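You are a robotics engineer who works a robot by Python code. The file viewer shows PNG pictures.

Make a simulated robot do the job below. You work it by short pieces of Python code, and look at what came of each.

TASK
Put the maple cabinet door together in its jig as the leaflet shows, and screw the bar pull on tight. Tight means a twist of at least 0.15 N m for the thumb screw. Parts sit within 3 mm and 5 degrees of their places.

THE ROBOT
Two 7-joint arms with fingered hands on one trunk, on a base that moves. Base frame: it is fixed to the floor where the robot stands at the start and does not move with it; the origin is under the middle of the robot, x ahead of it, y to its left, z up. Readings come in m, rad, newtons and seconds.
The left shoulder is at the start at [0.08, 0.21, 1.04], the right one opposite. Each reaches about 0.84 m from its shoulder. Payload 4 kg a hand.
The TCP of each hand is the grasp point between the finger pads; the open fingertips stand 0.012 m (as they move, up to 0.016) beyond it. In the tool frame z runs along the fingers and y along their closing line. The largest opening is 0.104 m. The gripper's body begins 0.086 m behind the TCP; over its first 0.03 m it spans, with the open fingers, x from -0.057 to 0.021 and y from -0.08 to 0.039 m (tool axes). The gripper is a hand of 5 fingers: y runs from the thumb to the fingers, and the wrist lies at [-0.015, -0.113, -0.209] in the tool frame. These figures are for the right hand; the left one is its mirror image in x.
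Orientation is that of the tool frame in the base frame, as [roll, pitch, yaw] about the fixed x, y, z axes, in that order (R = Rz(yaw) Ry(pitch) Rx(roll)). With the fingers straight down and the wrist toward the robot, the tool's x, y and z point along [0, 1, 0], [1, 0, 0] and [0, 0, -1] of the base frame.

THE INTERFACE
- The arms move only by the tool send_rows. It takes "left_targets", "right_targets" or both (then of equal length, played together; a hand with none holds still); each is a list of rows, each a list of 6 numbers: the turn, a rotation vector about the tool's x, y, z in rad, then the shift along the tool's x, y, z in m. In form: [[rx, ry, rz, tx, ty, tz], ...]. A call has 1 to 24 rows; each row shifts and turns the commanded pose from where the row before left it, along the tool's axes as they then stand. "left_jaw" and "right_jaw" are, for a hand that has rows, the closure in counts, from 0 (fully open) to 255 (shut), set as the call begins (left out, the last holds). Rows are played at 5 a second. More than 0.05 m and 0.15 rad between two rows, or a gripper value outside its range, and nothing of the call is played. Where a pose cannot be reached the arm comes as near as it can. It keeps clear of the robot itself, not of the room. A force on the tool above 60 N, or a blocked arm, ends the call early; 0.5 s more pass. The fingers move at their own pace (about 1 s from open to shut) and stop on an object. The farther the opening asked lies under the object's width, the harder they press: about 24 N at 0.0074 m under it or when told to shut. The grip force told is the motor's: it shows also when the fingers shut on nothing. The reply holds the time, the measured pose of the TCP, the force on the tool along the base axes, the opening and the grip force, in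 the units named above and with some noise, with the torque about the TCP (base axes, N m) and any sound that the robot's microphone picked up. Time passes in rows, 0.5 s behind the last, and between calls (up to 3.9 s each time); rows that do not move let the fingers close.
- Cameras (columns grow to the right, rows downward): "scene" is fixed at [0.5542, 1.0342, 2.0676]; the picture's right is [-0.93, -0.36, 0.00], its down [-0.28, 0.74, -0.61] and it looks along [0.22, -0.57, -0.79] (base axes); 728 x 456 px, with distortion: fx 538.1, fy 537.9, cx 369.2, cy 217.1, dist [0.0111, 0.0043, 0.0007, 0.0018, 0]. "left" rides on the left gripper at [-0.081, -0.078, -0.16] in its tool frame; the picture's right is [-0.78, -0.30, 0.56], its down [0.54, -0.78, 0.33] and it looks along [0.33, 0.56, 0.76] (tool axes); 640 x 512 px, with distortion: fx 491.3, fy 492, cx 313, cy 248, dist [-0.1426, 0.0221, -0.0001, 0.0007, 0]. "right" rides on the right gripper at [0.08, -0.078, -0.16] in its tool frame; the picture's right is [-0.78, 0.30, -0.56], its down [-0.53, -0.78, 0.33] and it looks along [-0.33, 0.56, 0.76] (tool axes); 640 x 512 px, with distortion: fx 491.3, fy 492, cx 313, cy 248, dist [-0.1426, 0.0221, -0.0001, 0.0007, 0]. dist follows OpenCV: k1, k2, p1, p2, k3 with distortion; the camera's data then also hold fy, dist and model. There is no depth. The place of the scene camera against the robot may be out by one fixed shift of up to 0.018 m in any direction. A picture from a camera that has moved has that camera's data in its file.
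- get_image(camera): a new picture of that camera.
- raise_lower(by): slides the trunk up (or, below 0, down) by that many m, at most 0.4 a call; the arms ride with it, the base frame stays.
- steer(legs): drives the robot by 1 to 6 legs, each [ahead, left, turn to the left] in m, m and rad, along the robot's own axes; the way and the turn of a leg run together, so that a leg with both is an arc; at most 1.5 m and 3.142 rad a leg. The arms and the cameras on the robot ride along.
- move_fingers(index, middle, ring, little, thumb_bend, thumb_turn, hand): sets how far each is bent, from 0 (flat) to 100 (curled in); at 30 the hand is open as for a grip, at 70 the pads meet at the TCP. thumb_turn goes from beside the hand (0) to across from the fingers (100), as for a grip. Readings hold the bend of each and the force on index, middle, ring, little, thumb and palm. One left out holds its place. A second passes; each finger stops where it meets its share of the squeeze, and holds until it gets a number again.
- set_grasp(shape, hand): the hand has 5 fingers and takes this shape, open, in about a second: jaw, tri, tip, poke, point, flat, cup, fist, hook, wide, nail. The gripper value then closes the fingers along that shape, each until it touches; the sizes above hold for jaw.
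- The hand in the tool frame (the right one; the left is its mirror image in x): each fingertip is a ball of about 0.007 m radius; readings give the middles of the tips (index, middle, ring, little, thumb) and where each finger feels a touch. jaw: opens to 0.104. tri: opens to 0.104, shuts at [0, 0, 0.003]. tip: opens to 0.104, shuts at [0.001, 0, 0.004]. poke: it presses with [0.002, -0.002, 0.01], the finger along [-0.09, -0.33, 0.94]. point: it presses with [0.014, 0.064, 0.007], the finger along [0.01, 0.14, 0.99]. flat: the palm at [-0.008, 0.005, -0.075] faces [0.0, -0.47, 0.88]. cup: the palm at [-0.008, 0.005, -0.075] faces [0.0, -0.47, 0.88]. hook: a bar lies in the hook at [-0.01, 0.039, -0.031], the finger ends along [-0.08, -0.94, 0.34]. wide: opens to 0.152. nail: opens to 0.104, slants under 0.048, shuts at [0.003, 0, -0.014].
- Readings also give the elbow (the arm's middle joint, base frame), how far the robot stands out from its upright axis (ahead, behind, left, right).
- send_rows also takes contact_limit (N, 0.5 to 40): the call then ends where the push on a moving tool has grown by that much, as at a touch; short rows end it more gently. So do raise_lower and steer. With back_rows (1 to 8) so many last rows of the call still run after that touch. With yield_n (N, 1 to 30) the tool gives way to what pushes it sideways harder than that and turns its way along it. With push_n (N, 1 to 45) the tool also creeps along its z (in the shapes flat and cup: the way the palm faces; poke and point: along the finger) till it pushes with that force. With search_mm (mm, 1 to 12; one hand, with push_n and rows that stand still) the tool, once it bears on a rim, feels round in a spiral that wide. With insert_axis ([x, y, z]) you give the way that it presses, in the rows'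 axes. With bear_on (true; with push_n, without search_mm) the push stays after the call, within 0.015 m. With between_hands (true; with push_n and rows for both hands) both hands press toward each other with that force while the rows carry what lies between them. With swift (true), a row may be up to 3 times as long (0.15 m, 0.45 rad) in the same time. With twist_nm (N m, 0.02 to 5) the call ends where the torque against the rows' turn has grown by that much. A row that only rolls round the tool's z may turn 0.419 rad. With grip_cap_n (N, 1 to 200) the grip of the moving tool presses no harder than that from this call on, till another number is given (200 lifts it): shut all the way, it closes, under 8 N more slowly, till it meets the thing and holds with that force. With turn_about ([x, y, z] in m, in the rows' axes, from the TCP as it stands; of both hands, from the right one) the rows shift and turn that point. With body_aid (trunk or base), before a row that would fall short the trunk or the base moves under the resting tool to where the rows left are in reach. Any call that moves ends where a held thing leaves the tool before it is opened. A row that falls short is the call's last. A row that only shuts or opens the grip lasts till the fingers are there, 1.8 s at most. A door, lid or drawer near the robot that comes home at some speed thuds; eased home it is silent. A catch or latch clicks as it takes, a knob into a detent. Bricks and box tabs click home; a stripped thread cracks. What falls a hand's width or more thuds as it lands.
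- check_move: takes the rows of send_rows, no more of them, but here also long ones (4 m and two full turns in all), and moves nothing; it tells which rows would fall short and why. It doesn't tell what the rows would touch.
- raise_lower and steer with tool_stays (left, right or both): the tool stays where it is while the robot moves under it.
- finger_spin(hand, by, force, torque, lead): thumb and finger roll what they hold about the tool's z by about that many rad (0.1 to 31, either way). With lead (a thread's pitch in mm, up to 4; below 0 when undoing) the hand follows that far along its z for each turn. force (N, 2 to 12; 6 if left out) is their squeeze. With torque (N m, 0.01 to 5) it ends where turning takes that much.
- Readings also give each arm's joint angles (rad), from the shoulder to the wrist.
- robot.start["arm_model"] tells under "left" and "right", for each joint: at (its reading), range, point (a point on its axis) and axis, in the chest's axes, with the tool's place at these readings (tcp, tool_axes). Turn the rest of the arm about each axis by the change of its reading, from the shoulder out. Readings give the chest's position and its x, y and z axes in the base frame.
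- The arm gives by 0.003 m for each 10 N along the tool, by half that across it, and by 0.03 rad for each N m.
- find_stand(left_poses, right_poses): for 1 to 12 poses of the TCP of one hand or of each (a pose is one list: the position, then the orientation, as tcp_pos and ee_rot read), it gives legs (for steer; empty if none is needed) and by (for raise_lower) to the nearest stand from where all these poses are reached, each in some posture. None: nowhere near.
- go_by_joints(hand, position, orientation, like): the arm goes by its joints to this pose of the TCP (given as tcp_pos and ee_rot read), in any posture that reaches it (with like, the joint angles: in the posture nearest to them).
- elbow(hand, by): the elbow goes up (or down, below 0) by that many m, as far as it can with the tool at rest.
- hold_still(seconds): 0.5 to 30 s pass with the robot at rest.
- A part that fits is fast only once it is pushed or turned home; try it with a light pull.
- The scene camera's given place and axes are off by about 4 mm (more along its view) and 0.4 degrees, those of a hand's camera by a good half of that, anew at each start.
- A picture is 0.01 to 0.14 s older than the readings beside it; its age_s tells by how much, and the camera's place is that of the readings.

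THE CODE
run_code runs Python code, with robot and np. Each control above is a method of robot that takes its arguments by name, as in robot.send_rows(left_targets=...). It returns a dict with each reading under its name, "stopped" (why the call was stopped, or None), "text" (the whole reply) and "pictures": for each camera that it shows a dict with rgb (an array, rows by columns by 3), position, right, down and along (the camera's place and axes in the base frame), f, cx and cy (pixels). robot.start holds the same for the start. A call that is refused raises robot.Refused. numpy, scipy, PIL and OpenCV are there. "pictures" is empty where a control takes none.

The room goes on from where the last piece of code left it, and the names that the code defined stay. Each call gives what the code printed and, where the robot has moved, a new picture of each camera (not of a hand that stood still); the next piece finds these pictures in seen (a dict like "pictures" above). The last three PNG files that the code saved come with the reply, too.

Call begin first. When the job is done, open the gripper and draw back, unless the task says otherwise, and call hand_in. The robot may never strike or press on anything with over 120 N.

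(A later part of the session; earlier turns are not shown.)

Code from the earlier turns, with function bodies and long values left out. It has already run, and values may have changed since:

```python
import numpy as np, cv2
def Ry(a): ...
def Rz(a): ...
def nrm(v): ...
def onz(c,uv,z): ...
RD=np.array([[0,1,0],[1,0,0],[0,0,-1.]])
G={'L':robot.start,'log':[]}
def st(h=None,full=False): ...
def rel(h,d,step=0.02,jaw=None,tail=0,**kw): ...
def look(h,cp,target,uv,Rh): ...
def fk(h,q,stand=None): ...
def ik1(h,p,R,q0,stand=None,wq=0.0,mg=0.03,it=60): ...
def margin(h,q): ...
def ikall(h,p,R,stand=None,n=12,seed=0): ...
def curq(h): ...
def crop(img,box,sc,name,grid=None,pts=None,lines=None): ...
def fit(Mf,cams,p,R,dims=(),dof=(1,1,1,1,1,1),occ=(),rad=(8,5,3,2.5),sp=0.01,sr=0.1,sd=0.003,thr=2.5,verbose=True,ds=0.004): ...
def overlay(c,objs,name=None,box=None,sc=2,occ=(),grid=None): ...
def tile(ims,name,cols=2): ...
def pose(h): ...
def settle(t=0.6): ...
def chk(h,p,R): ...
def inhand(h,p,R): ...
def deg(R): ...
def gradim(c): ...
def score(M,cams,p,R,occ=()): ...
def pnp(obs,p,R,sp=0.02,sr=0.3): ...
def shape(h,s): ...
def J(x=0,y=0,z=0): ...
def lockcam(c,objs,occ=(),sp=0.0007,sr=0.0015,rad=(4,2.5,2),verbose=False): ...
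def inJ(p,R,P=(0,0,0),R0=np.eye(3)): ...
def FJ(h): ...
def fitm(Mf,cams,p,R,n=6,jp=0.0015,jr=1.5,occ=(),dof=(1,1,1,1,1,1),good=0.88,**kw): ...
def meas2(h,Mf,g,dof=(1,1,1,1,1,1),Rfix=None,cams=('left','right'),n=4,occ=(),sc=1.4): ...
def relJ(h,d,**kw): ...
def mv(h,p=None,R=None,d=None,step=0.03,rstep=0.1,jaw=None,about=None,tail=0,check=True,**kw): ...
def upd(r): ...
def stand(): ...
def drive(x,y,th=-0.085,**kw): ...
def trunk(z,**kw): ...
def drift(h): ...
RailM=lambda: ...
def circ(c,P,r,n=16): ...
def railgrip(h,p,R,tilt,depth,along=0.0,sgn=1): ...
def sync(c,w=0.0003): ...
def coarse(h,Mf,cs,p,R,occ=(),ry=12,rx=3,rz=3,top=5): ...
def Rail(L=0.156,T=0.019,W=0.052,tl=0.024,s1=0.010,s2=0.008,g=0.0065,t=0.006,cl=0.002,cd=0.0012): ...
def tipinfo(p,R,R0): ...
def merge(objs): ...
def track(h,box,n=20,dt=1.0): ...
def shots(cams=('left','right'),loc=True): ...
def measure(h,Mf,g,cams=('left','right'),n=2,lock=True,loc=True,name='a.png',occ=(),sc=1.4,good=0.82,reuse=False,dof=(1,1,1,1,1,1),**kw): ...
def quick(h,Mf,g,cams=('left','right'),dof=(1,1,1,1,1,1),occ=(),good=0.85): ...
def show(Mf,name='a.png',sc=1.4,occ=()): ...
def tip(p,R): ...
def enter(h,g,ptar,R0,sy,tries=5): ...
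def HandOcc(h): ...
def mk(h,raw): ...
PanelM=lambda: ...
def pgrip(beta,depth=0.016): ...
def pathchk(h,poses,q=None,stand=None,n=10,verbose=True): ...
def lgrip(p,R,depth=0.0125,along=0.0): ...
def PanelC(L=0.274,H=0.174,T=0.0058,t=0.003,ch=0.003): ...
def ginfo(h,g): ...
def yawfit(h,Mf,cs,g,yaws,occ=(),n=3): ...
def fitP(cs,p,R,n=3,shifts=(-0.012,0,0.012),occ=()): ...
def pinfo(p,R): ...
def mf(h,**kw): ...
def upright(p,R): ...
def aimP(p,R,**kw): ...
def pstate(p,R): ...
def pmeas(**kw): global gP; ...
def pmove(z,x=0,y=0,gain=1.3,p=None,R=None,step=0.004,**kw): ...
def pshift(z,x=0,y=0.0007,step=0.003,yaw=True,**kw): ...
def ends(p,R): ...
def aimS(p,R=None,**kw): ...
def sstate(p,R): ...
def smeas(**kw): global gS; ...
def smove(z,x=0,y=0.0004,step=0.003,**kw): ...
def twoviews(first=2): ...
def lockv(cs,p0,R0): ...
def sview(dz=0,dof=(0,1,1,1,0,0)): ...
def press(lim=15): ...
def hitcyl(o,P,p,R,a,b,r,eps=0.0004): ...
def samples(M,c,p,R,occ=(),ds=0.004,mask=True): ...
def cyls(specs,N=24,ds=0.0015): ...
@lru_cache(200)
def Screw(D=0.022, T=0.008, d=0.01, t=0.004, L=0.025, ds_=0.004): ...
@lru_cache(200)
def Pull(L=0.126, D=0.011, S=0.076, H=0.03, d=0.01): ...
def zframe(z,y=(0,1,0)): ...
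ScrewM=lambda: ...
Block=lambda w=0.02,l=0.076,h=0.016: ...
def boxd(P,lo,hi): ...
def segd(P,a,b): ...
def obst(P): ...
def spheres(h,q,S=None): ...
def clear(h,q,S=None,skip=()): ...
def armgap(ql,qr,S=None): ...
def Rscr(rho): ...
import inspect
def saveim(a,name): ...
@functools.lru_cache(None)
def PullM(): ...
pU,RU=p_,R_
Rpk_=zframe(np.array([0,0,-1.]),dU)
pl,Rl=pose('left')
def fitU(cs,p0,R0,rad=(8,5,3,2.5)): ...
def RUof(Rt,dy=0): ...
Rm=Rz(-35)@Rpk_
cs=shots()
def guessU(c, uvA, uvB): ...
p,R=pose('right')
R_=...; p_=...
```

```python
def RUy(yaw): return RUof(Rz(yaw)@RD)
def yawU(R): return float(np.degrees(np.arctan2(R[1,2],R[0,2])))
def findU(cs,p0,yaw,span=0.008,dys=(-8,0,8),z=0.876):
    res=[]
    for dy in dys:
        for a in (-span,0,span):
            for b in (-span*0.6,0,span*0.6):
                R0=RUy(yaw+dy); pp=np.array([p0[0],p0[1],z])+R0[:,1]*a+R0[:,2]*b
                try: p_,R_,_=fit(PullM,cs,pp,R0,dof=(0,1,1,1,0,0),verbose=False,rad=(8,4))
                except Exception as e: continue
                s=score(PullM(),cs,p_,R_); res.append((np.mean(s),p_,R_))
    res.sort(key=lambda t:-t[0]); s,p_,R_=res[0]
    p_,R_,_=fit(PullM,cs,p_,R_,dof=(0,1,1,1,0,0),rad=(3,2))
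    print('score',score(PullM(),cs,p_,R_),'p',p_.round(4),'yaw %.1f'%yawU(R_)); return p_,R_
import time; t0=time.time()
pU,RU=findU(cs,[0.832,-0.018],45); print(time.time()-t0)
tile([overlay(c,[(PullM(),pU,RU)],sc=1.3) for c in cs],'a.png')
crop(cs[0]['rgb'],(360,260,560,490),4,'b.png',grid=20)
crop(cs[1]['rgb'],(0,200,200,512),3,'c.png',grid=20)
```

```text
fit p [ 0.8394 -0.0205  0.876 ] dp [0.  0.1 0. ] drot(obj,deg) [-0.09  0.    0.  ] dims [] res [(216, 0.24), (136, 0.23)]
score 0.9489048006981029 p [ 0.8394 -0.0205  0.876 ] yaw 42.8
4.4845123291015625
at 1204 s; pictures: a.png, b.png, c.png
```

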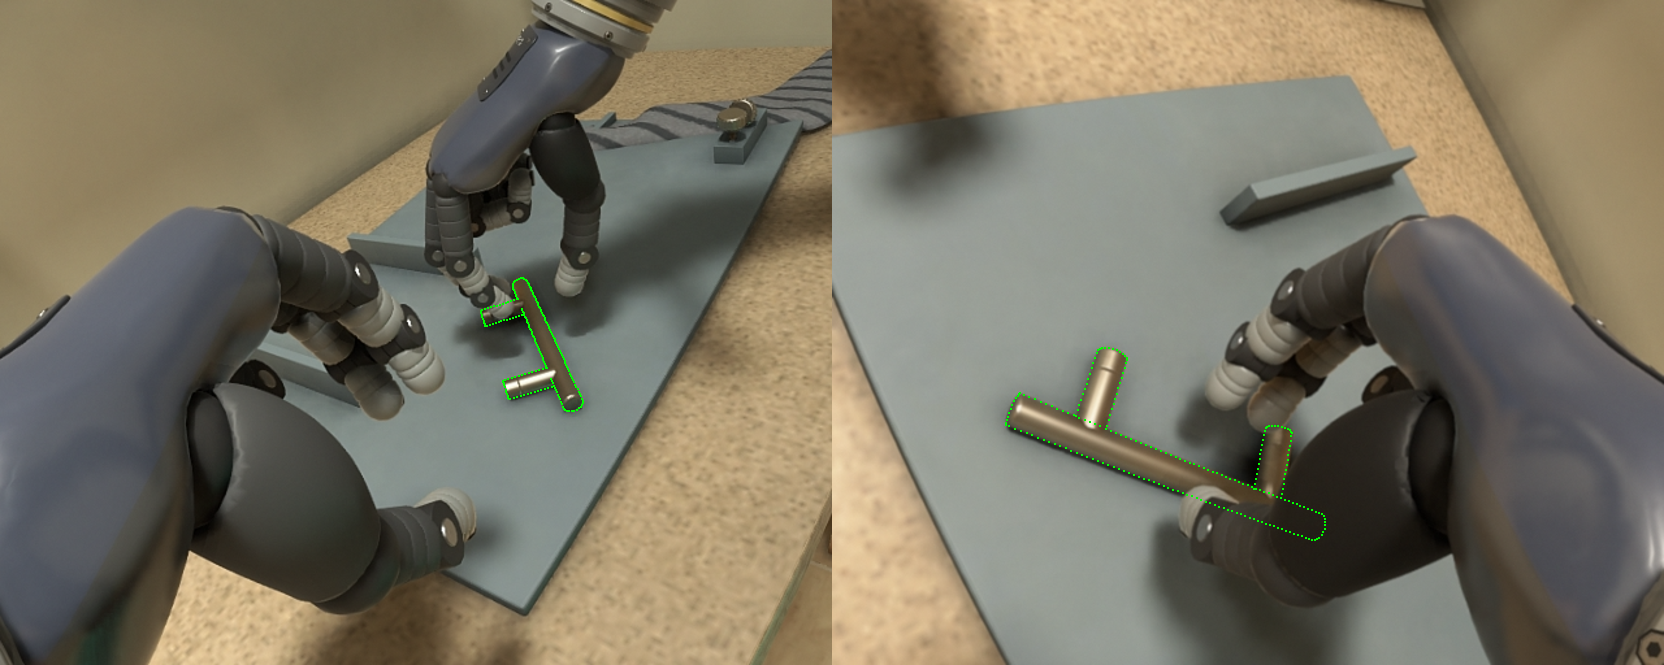

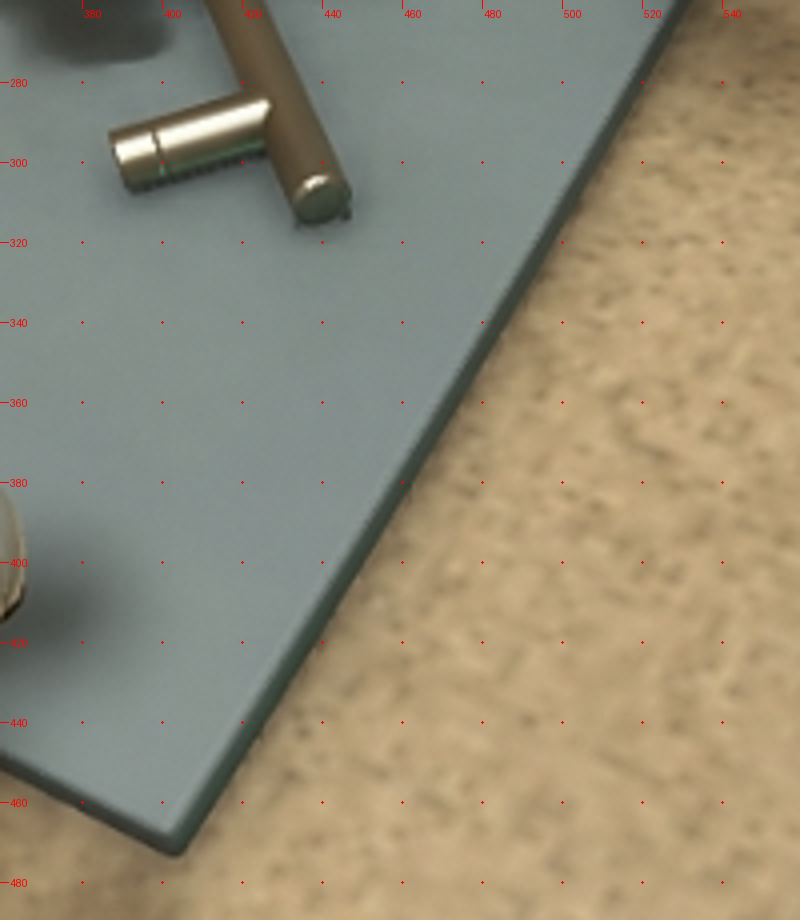

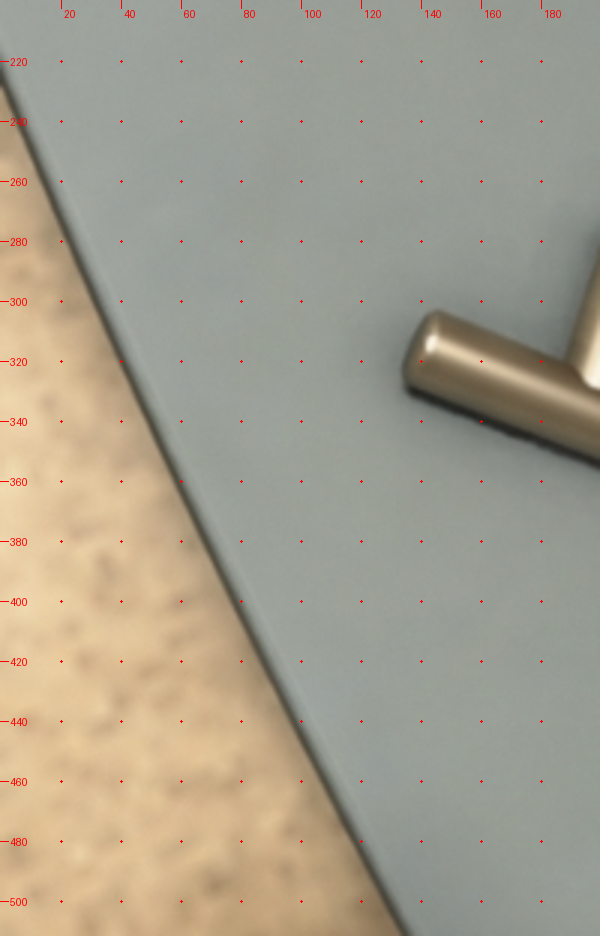

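```python
for uv in [(402,468),(460,374),(520,273)]: print('L',onz(cs[0],uv,0.8705).round(4))
for uv in [(21,270),(62,361),(101,440),(136,508)]: print('R',onz(cs[1],uv,0.8705).round(4))
def cage(p,R,z=0.8848,b=67):
    Rt=zframe(np.array([0,0,-1.]),R[:,2])
    mv('right',p=[p[0],p[1],0.90],R=Rt,step=0.01); settle()
    mv('right',p=[p[0],p[1],z],R=Rt,step=0.003); settle()
    for bb in (64,66,b): mf('right',index=bb,middle=bb,thumb_bend=bb)
    st('right'); return Rt
Rt=cage(pU,RU,b=68)
mv('right',p=[0.815,-0.025,0.8848],R=Rz(-8)@RD,step=0.003,rstep=0.04); settle(); st('right',True)
cs=shots()
pU,RU=findU(cs,[0.815,-0.025],2)
tile([overlay(c,[(PullM(),pU,RU)],sc=1.3) for c in cs],'a.png')
```

```text
L [0.7629 0.1393 0.8705]
L [0.7622 0.0683 0.8705]
L [ 0.7603 -0.032   0.8705]
R [0.7619 0.0628 0.8705]
R [0.7613 0.0231 0.8705]
R [ 0.7608 -0.0111  0.8705]
R [ 0.7601 -0.0408  0.8705]
bend [64.0, 64.0, 95.0, 96.0, 64.0, 100.0] ff [0.1, 0.1, 0.1, 0.0, 0.1, 0.0] tips [[6.1, 14.5, 3.9], [-10.8, 14.8, 4.0], [-0.5, -16.3, 3.0]] g 0.0
bend [66.0, 66.0, 95.0, 96.0, 66.0, 100.0] ff [0.1, 0.2, 0.0, 0.1, 0.0, 0.0] tips [[5.9, 11.3, 3.6], [-11.3, 12.2, 4.6], [-0.4, -13.2, 2.6]] g 0.2
bend [68.0, 70.0, 95.0, 96.0, 68.0, 100.0] ff [1.9, 1.5, 0.0, 0.0, 3.9, 0.0] tips [[6.0, 9.1, 3.9], [-11.0, 8.2, 2.9], [0.5, -11.3, 2.8]] g 3.8
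right p [ 0.8387 -0.0216  0.8848] z [-0.001 -0.001 -1.   ] y [ 0.734  0.679 -0.001] F [0.3, -1.3, 0.7] T [0.01, -0.02, 0.02] open 0.0063 g 3.8 ff [1.9, 1.5, 0.0, 0.0, 3.9, 0.0]
right p [ 0.815  -0.0253  0.8847] z [ 0.004 -0.001 -1.   ] y [ 0.99  -0.139  0.004] F [0.2, 0.5, 2.6] T [0.02, 0.04, 0.07] open 0.0059 g 4.6 ff [0.1, 3.9, 0.0, 0.0, 4.7, 0.0]
   q [-0.466, 0.342, -0.482, 1.48, -0.4, -1.443, 1.025] elbow [0.5228, -0.253, 1.0093] bend [68.0, 64.0, 95.0, 96.0, 69.0, 100.0] 
   tips [[0.006, 0.0106, 0.004], [-0.0123, 0.0134, 0.0044], [-0.0246, -0.0068, -0.0547], [-0.036, -0.0086, -0.0616], [0.0006, -0.0099, 0.0031]] 
base [0.3731, -0.0665, -0.04] chest [0.3757, -0.0658, 1.2998] t 1216.1
fit p [ 0.8152 -0.0254  0.876 ] dp [0.1 0.1 0. ] drot(obj,deg) [-0.57  0.    0.  ] dims [] res [(175, 0.34), (101, 0.36)]
score 0.752962761331214 p [ 0.8152 -0.0254  0.876 ] yaw 7.5
at 1216 s; pictures: scene, right, a.png
```

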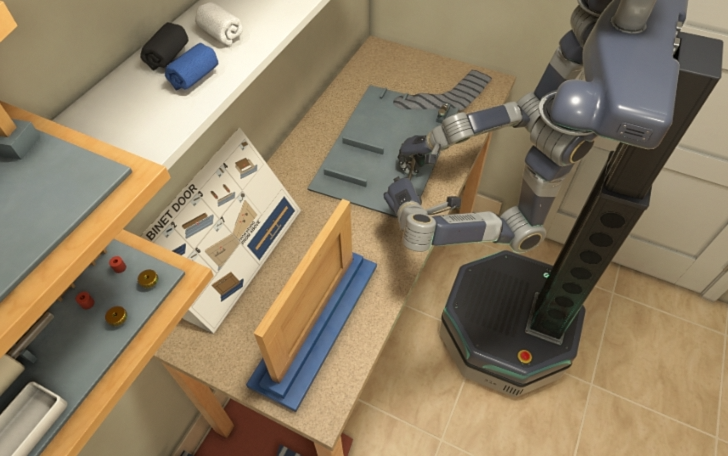

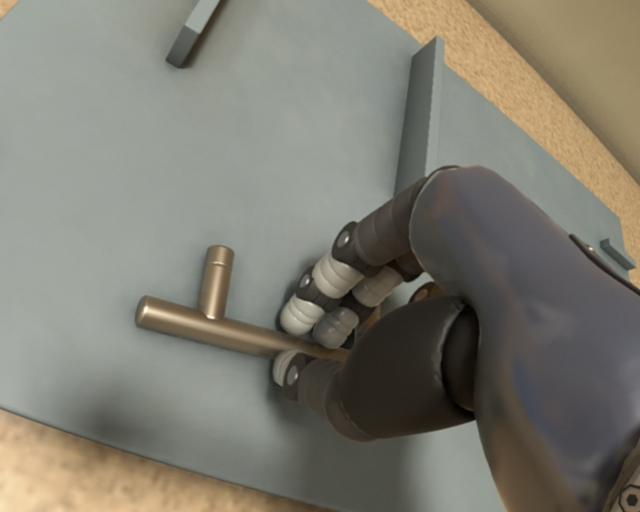

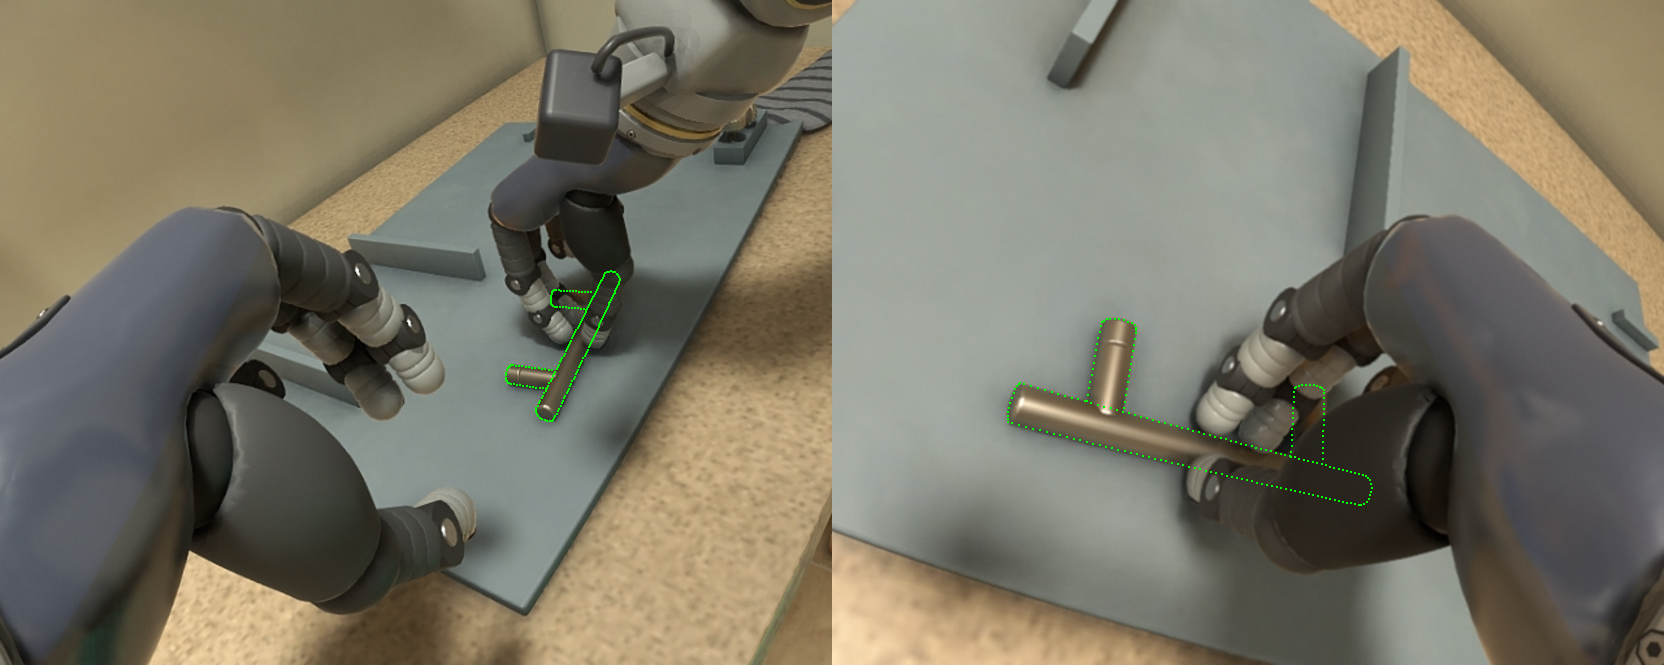

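```python
mv('right',p=[0.805,-0.025,0.8848],R=Rz(-13)@RD,step=0.003,rstep=0.04); 
mv('right',p=[0.800,-0.025,0.8848],R=Rz(-2)@RD,step=0.003,rstep=0.04); 
mv('right',p=[0.775,-0.025,0.8848],R=Rz(-2)@RD,step=0.003,rstep=0.04); settle(); st('right',True)
cs=shots()
pU,RU=findU(cs,[0.775,-0.025],0,span=0.005,dys=(-5,0,5))
tile([overlay(c,[(PullM(),pU,RU)],sc=1.3) for c in cs],'a.png')
```

```text
right p [ 0.7759 -0.0252  0.8857] z [-0.     0.003 -1.   ] y [ 0.999 -0.038 -0.   ] F [2.3, 0.0, 4.4] T [0.01, -0.03, -0.02] open 0.002 g 3.6 ff [3.3, 1.8, 0.1, 0.0, 2.7, 0.0]
   q [-0.463, 0.227, -0.506, 1.618, -0.412, -1.436, 0.948] elbow [0.4924, -0.2686, 1.0016] bend [69.0, 69.0, 95.0, 96.0, 69.0, 100.0] 
   tips [[0.0064, 0.0077, 0.0036], [-0.0106, 0.0095, 0.0028], [-0.0246, -0.0068, -0.0547], [-0.036, -0.0086, -0.0616], [0.0013, -0.0082, 0.0031]] 
base [0.3731, -0.0665, -0.04] chest [0.3758, -0.066, 1.2998] t 1221.6
fit p [ 0.7748 -0.0234  0.876 ] dp [ 0.4 -0.   0. ] drot(obj,deg) [-0.03  0.    0.  ] dims [] res [(171, 0.62), (98, 0.47)]
score 0.7920624572149652 p [ 0.7748 -0.0234  0.876 ] yaw -2.5
at 1222 s; pictures: scene, right, a.png
```

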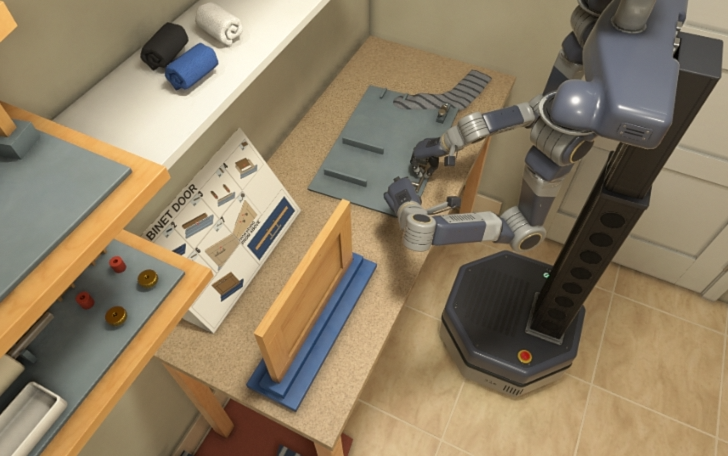

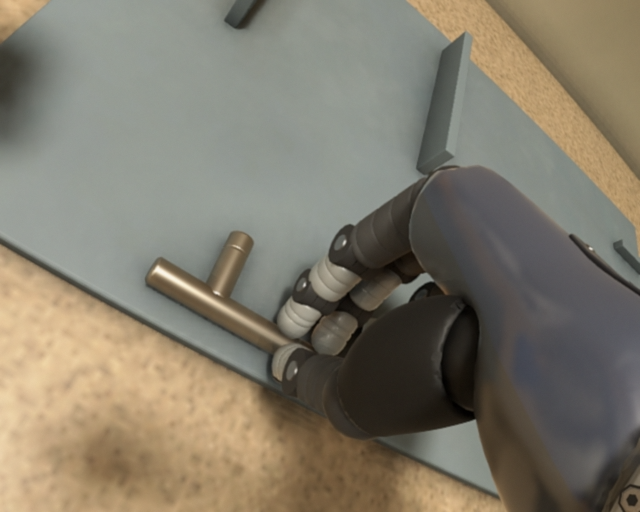

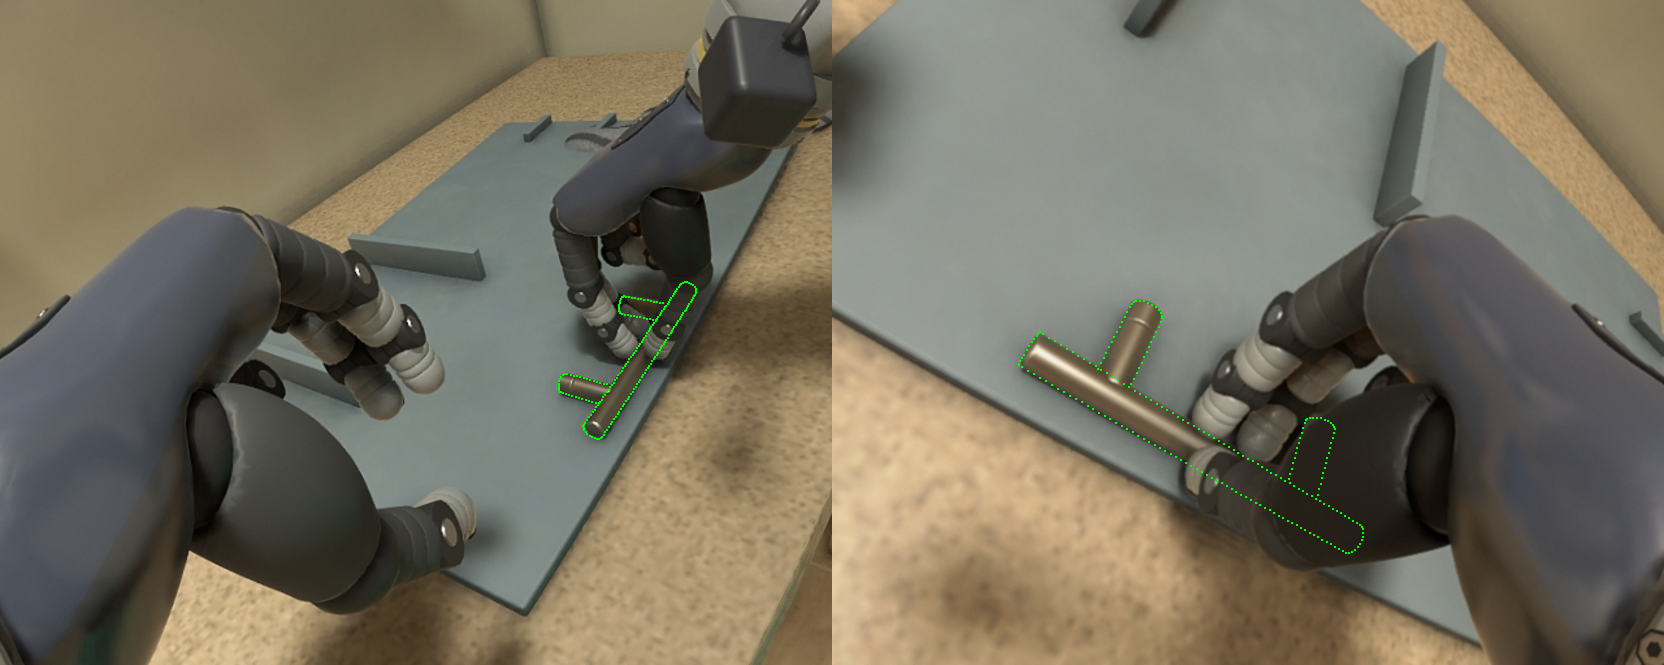

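```python
mf('right',index=66,middle=66,thumb_bend=65)
mv('right',p=[0.7745,-0.0235,0.8843],R=Rz(-1)@RD,step=0.002); settle(); st('right')
mv('right',p=[0.7645,-0.0235,0.8843],R=Rz(-1)@RD,step=0.0015); settle(); st('right',True)
cs=shots()
pU,RU=findU(cs,[0.765,-0.0235],-1,span=0.003,dys=(-3,0,3))
a=overlay(cs[0],[(PullM(),pU,RU)],box=(420,200,600,380),sc=4)
b=overlay(cs[1],[(PullM(),pU,RU)],box=(80,200,380,440),sc=3)
tile([a,b],'a.png')
```

```text
bend [66.0, 66.0, 95.0, 96.0, 64.0, 100.0] ff [0.1, 0.2, 0.0, 0.0, 0.0, 0.0] tips [[5.9, 12.9, 4.2], [-10.5, 12.9, 3.7], [0.8, -15.3, 2.6]] g 0.2
right p [ 0.7744 -0.0234  0.884 ] z [-0.009  0.002 -1.   ] y [ 1.    -0.014 -0.009] F [0.4, 1.2, 1.3] T [0.05, -0.06, 0.02] open 0.012 g 1.2 ff [1.6, 0.0, 0.0, 0.1, 0.0, 0.1]
right p [ 0.7639 -0.0233  0.8837] z [ 0.002 -0.002 -1.   ] y [ 1.    -0.017  0.002] F [-0.4, 0.0, 1.1] T [0.02, 0.0, -0.02] open 0.0114 g 0.6 ff [1.0, 0.0, 0.1, 0.1, 0.0, 0.0]
   q [-0.471, 0.195, -0.52, 1.639, -0.435, -1.429, 0.948] elbow [0.4854, -0.2728, 1.0045] bend [66.0, 66.0, 95.0, 96.0, 65.0, 100.0] 
   tips [[0.0042, 0.0116, 0.0048], [-0.0109, 0.0126, 0.0035], [-0.0246, -0.0068, -0.0547], [-0.036, -0.0086, -0.0616], [-0.0008, -0.0148, 0.0032]] 
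base [0.3731, -0.0665, -0.04] chest [0.3759, -0.0659, 1.2998] t 1226.5
fit p [ 0.763  -0.0236  0.876 ] dp [-0.3  0.2  0. ] drot(obj,deg) [-0.39  0.    0.  ] dims [] res [(194, 0.28), (103, 0.24)]
score 0.8781682209132473 p [ 0.763  -0.0236  0.876 ] yaw -2.9
at 1226 s; pictures: scene, right, a.png
```

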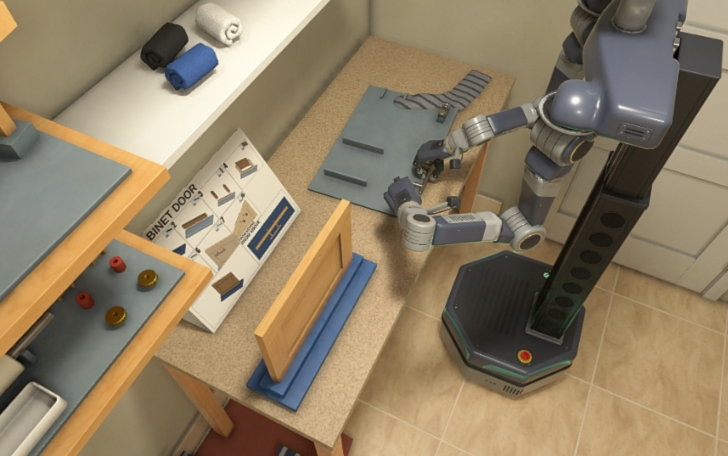

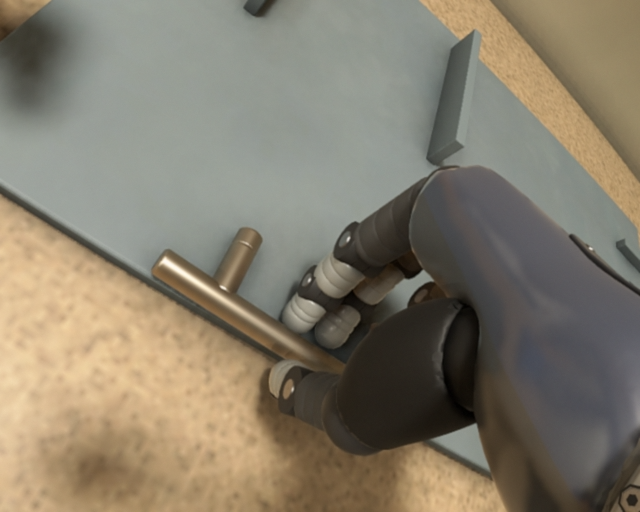

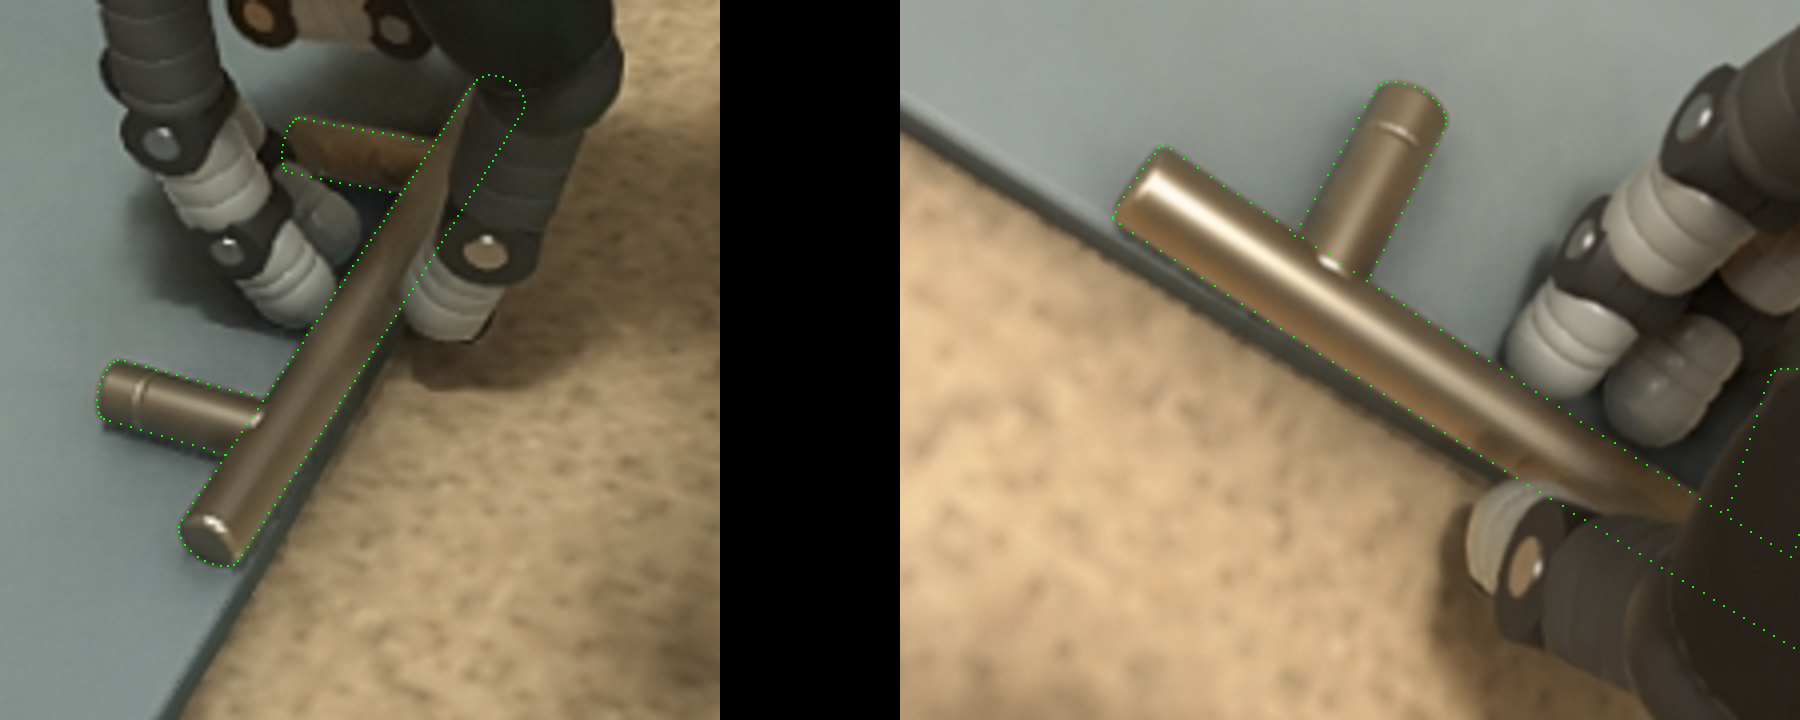

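```python
mv('right',p=[0.7625,-0.0235,0.8843],R=Rz(0.5)@RD,step=0.001); settle()
rel('right',[0.0015,0,0],step=0.001)
mf('right',index=60,middle=60,thumb_bend=60)
rel('right',[0,0,0.05],step=0.01); settle()
cs=shots()
pU,RU=findU(cs,[0.762,-0.0235],-2,span=0.002,dys=(0,))
pr,Rr=pose('right')
AL=29
RLg=Rz(yawU(RU))@Ry(-AL)@RD
ql,_,_=pathchk('left',[(pU-RLg[:,2]*0.06,RLg),(pU,RLg)])
print(clear('left',ql))
for cp in ([0.72,-0.27,1.02],[0.75,-0.28,1.04],[0.70,-0.28,1.05],[0.76,-0.30,1.06]):
    p,R=look('right',cp,pU,(170,250),Rz(40)@RD)
    q,w,m=pathchk('right',[(p,R)])
    print(cp,p.round(3),R[:,2].round(2),clear('right',q),armgap(ql,q))
```

```text
bend [60.0, 60.0, 95.0, 96.0, 60.0, 100.0] ff [0.0, 0.2, 0.0, 0.0, 0.1, 0.1] tips [[5.5, 20.7, 2.6], [-10.9, 20.1, 4.4], [0.7, -21.2, 4.2]] g 0.1
fit p [ 0.7624 -0.0234  0.876 ] dp [0. 0. 0.] drot(obj,deg) [-0.01  0.    0.  ] dims [] res [(219, 0.25), (148, 0.26)]
score 0.9066801550206036 p [ 0.7624 -0.0234  0.876 ] yaw -2.6
left [ 0.733 -0.022  0.928] err 0.0000 margin 0.16 q [ 0.69 -0.99 -0.68  2.01 -0.07 -0.06 -0.53] elbow [ 0.247 -0.006  1.148]
left [ 0.762 -0.023  0.876] err 0.0000 margin 0.16 q [ 0.75 -0.82 -0.69  1.8  -0.05 -0.02 -0.48] elbow [0.28  0.001 1.106]
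(0.013, 'table', 15)
right [ 0.797 -0.137  0.897] err 0.0000 margin 0.45 q [ 0.27  0.25 -0.13  1.21  1.29 -1.55 -1.15] elbow [ 0.495 -0.3    1.005]
[0.72, -0.27, 1.02] [ 0.797 -0.137  0.897] [-0.2   0.64 -0.74] (0.027, 'table', 15) 0.09450239060165225
right [ 0.805 -0.147  0.906] err 0.0000 margin 0.43 q [ 0.43  0.38 -0.41  1.12  1.36 -1.57 -1.04] elbow [ 0.524 -0.331  1.015]
[0.75, -0.28, 1.04] [ 0.805 -0.147  0.906] [-0.31  0.6  -0.74] (0.034, 'table', 14) 0.10701157920562107
right [ 0.786 -0.159  0.92 ] err 0.0000 margin 0.40 q [ 0.29  0.19 -0.08  1.41  1.21 -1.61 -1.07] elbow [ 0.477 -0.294  1.002]
[0.7, -0.28, 1.05] [ 0.786 -0.159  0.92 ] [-0.15  0.6  -0.79] (0.054, 'table', 15) 0.11150257552989401
right [ 0.808 -0.169  0.922] err 0.0000 margin 0.42 q [ 0.59  0.47 -0.63  1.12  1.46 -1.58 -0.98] elbow [ 0.533 -0.362  1.025]
[0.76, -0.3, 1.06] [ 0.808 -0.169  0.922] [-0.35  0.58 -0.74] (0.049, 'table', 14) 0.12833627684550952
at 1232 s; pictures: scene, right
```

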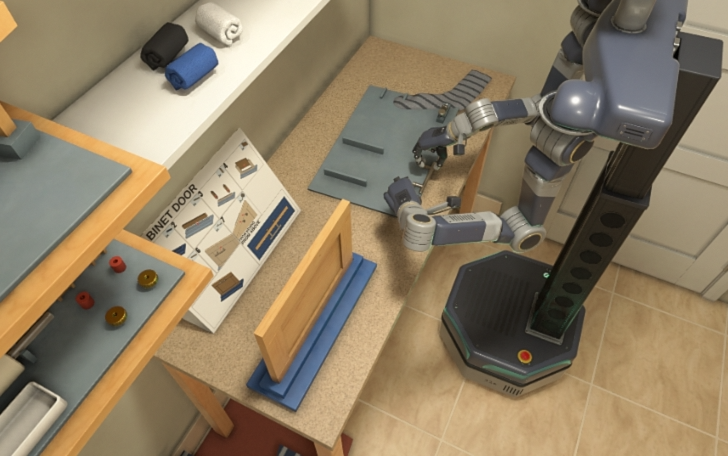

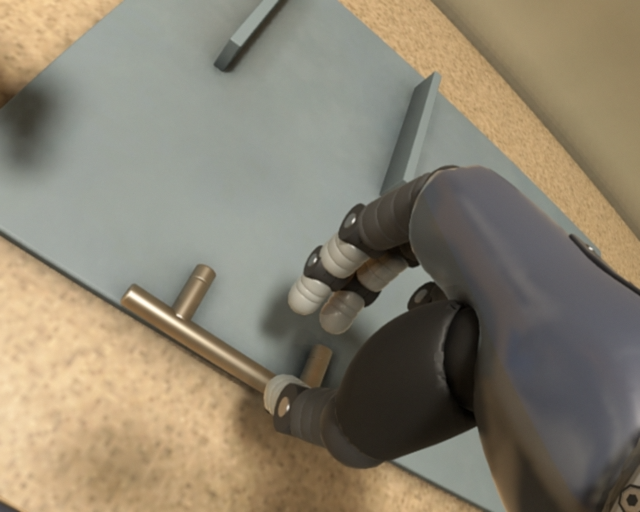

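```python
p,R=look('right',[0.75,-0.29,1.06],pU,(170,250),Rz(40)@RD)
mv('right',p=[0.78,-0.12,0.96],R=Rz(40)@RD,step=0.02)
mv('right',p=p,R=R,step=0.02); settle(); st('right',True)
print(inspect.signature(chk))
print(chk('left',pU-RLg[:,2]*0.06,RLg))
for S in [None,(0.27,-0.12,-0.04,1.30),(0.25,-0.17,-0.04,1.30),(0.27,-0.12,-0.04,1.25)]:
    sols=ikall('left',pU,RLg,stand=S)
    print(S)
    for s in sols[:4]:
        q=s[0] if isinstance(s,tuple) and np.ndim(s[0]) else s
        print('   ',s)
```

```text
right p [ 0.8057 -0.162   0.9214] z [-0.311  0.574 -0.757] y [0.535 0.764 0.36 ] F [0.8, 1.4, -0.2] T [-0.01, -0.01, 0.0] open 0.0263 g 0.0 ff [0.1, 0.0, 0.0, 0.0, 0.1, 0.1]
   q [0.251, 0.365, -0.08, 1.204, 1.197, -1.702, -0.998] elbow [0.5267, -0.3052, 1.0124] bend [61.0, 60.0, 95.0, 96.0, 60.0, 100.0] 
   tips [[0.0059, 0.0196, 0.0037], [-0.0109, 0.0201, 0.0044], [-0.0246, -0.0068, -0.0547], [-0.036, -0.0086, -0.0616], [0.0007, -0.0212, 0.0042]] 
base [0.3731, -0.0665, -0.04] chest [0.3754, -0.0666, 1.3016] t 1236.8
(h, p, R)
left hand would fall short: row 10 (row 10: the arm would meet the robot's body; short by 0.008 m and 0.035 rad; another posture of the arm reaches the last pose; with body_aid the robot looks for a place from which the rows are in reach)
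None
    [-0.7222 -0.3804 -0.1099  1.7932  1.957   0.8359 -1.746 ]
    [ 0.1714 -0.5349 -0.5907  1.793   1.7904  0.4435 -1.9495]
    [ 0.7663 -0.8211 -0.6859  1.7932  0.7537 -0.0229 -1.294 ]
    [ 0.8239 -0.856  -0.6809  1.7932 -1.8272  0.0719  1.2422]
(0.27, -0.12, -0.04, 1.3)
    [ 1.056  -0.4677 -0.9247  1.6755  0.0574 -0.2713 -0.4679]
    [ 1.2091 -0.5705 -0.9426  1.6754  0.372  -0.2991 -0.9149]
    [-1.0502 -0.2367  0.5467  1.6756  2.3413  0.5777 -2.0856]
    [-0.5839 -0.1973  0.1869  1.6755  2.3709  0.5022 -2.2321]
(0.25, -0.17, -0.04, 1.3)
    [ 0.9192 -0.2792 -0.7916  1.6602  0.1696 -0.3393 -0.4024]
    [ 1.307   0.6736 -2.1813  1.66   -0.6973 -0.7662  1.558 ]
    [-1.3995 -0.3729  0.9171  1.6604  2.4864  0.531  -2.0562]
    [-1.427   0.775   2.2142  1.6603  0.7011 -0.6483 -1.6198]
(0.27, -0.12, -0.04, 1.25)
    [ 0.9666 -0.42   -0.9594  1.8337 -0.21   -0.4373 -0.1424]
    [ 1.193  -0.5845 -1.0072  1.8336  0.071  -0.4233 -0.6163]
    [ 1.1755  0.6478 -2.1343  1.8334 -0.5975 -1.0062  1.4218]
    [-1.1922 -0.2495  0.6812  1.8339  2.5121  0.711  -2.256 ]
at 1237 s; pictures: scene, right
```

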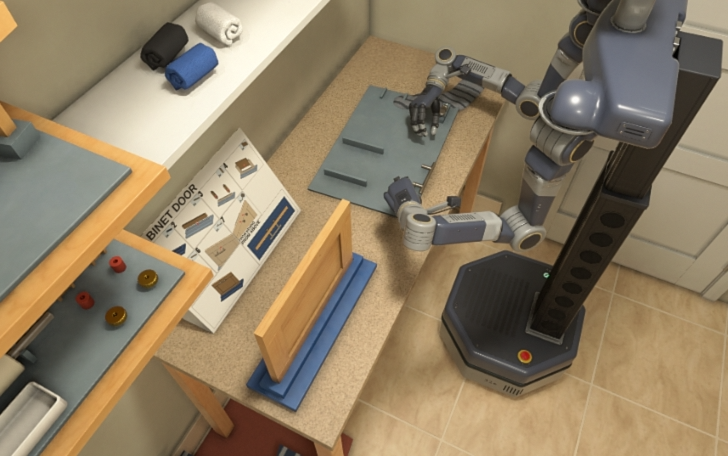

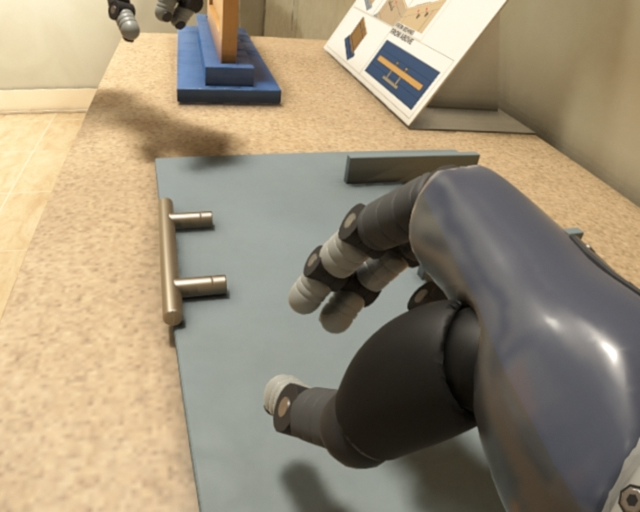

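```python
S=(0.235,-0.14,-0.04,1.30)
pr,Rr=pose('right'); pl,Rl=pose('left')
q,e=ik1('right',pr,Rr,curq('right'),S,wq=0.1); print(q.round(2),e,margin('right',q),fk('right',q,S)[2][3].round(3))
q,e=ik1('left',pl,Rl,curq('left'),S,wq=0.1); print(q.round(2),e,margin('left',q),fk('left',q,S)[2][3].round(3))
pathchk('left',[(pU-RLg[:,2]*0.06,RLg),(pU,RLg)],q=q,stand=S)
print({k:v for k,v in G['L'].items() if 'stand' in k or 'out' in k or 'extent' in k})
print([k for k in G['L'].keys()])
```

```text
[ 0.02  0.92 -0.11  0.34  1.29 -1.4  -1.2 ] 5.86668558550402e-05 0.30392174081447115 [ 0.53  -0.369  1.103]
[ 0.96  0.72 -0.55  1.03  1.48 -1.57 -1.04] 6.288379793103908e-08 0.4357798706166922 [0.424 0.22  1.064]
left [ 0.733 -0.022  0.928] err 0.0000 margin 0.55 q [ 0.93 -0.36 -0.9   1.85 -0.11 -0.47 -0.19] elbow [ 0.235 -0.015  1.024]
left [ 0.762 -0.023  0.876] err 0.0000 margin 0.55 q [ 0.99 -0.22 -1.    1.6  -0.21 -0.33  0.02] elbow [0.262 0.013 1.01 ]
{'stands out': [0.527, 0.27, 0.483, 0.334]}
['stopped', 'text', 'time', 'left_tcp_pos', 'left_ee_rot', 'left_ft_force', 'left_mean force', 'left_torque', 'left_opening', 'left_grasp_force', 'left_shape', 'left_bend', 'left_finger forces', 'left_fingertips', 'left_joint angles', 'left_elbow', 'right_tcp_pos', 'right_ee_rot', 'right_ft_force', 'right_mean force', 'right_torque', 'right_opening', 'right_grasp_force', 'right_shape', 'right_bend', 'right_finger forces', 'right_fingertips', 'right_joint angles', 'right_elbow', 'trunk travel left (down, up)', 'robot x, y, heading', 'stands out', 'chest position', 'chest axes', 'pictures']
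at 1237 s; pictures: none, as the robot has not moved
```

```python
rel('right',[0,0,0.09],step=0.02)
rel('left',[0,0,0.05],step=0.02)
drive(0.24,-0.14,-0.04)
trunk(1.26); settle()
p,R=look('right',[0.745,-0.29,1.06],pU,(170,250),Rz(40)@RD)
mv('right',p=p+[0,0,0.04],R=R,step=0.02); mv('right',p=p,R=R,step=0.01); settle(); st('right',True)
print(chk('left',pU-RLg[:,2]*0.06,RLg))
st('left',True)
```

```text
stand [ 0.2417 -0.1384 -0.048 ] [0.2437, -0.1379, 1.3019]
right p [ 0.8011 -0.1617  0.922 ] z [-0.3    0.579 -0.758] y [0.542 0.758 0.364] F [-0.1, -0.7, -0.5] T [-0.01, 0.0, 0.02] open 0.0263 g 0.0 ff [0.0, 0.0, 0.0, 0.0, 0.1, 0.0]
   q [0.026, 0.801, -0.08, 0.689, 1.239, -1.475, -0.993] elbow [0.5118, -0.3682, 1.0366] bend [61.0, 60.0, 95.0, 96.0, 60.0, 100.0] 
   tips [[0.0059, 0.0196, 0.0037], [-0.0109, 0.0201, 0.0044], [-0.0246, -0.0068, -0.0547], [-0.036, -0.0086, -0.0616], [0.0007, -0.0212, 0.0042]] 
base [0.2417, -0.1384, -0.048] chest [0.243, -0.1378, 1.2583] t 1249.7
every row is in reach
left p [0.6306 0.0819 0.9956] z [ 0.015 -0.545 -0.839] y [ 0.701 -0.593  0.397] F [0.1, -0.4, 0.2] T [-0.01, -0.01, -0.03] open 0.0323 g 0.1 ff [0.0, 0.0, 0.0, 0.0, 0.1, 0.0]
   q [0.988, 0.237, -0.234, 1.824, 1.302, -1.923, -0.763] elbow [0.3541, 0.1105, 0.9618] bend [59.0, 59.0, 95.0, 96.0, 57.0, 100.0] 
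   tips [[-0.0074, 0.0215, 0.0047], [0.0085, 0.022, 0.0025], [0.025, -0.0071, -0.0548], [0.036, -0.0082, -0.0608], [-0.0002, -0.023, 0.0034]] 
base [0.2417, -0.1384, -0.048] chest [0.243, -0.1378, 1.2583] t 1249.7
at 1250 s; pictures: scene, right, left
```

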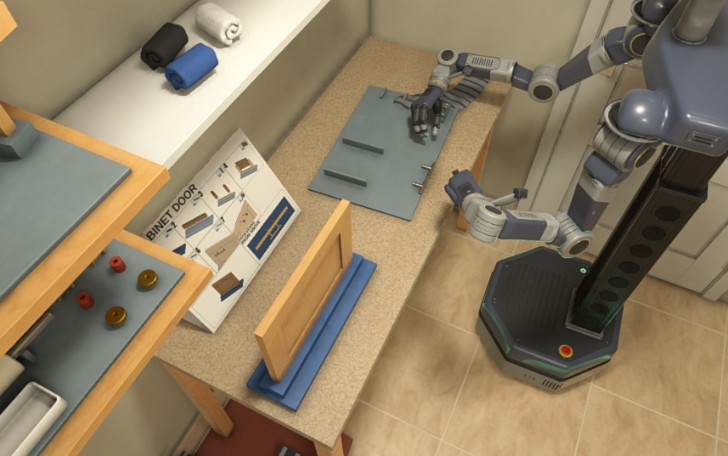

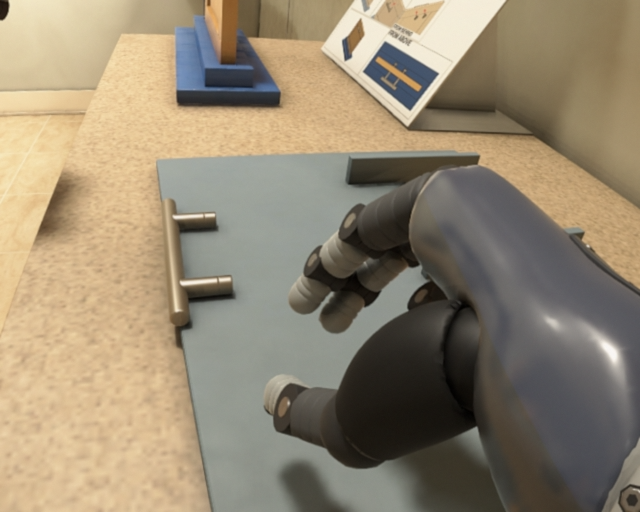

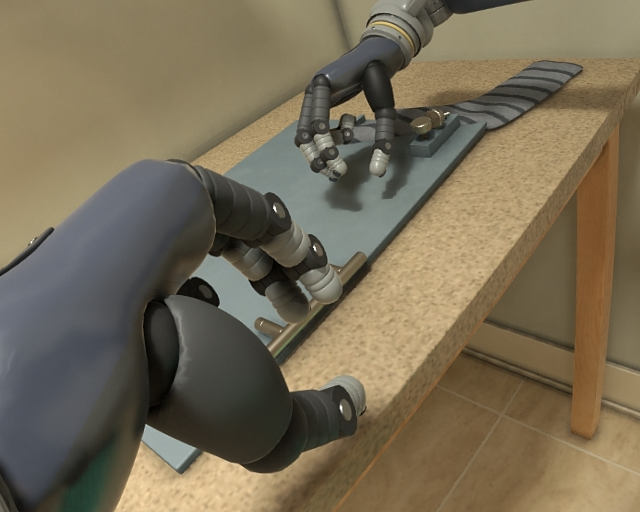

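```python
mv('left',p=pU-RLg[:,2]*0.08,R=RLg,step=0.02,rstep=0.08); settle()
mf('left',index=62,middle=62,thumb_bend=63)
mv('left',p=pU-RLg[:,2]*0.035,R=RLg,step=0.01); settle(); st('left',True)
cs=shots()
pU,RU=findU(cs,pU,-2.6,span=0.003,dys=(0,))
print(inhand('left',pU,RU))
tile([overlay(c,[(PullM(),pU,RU)],sc=1.3) for c in cs],'a.png')
```

```text
bend [63.0, 63.0, 95.0, 96.0, 62.0, 100.0] ff [0.0, 0.0, 0.0, 0.0, 0.0, 0.1] tips [[-5.8, 18.1, 4.3], [11.0, 17.0, 2.4], [-0.1, -17.4, 3.0]] g 0.1
left p [ 0.7453 -0.0224  0.907 ] z [ 0.483 -0.022 -0.875] y [ 0.874 -0.04   0.484] F [0.0, -0.7, -0.6] T [-0.01, -0.01, 0.0] open 0.0197 g 0.1 ff [0.0, 0.0, 0.0, 0.0, 0.0, 0.1]
   q [0.887, -0.321, -0.906, 1.908, -0.183, -0.55, -0.075] elbow [0.2461, -0.003, 0.9778] bend [63.0, 63.0, 95.0, 96.0, 62.0, 100.0] 
   tips [[-0.0058, 0.0181, 0.0043], [0.011, 0.017, 0.0024], [0.025, -0.0071, -0.0548], [0.036, -0.0082, -0.0608], [-0.0001, -0.0174, 0.003]] 
base [0.2417, -0.1384, -0.048] chest [0.242, -0.1392, 1.2594] t 1256.1
fit p [ 0.7627 -0.023   0.876 ] dp [0.  0.1 0. ] drot(obj,deg) [0.05 0.   0.  ] dims [] res [(127, 0.5), (194, 0.72)]
score 0.8927057726742862 p [ 0.7627 -0.023   0.876 ] yaw -2.8
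(array([0.0006, 0.0011, 0.0359]), array([[-0.0017, -1.    , -0.0023],
       [ 0.4833, -0.0028,  0.8754],
       [-0.8754,  0.0003,  0.4833]]))
at 1256 s; pictures: scene, left, a.png
```

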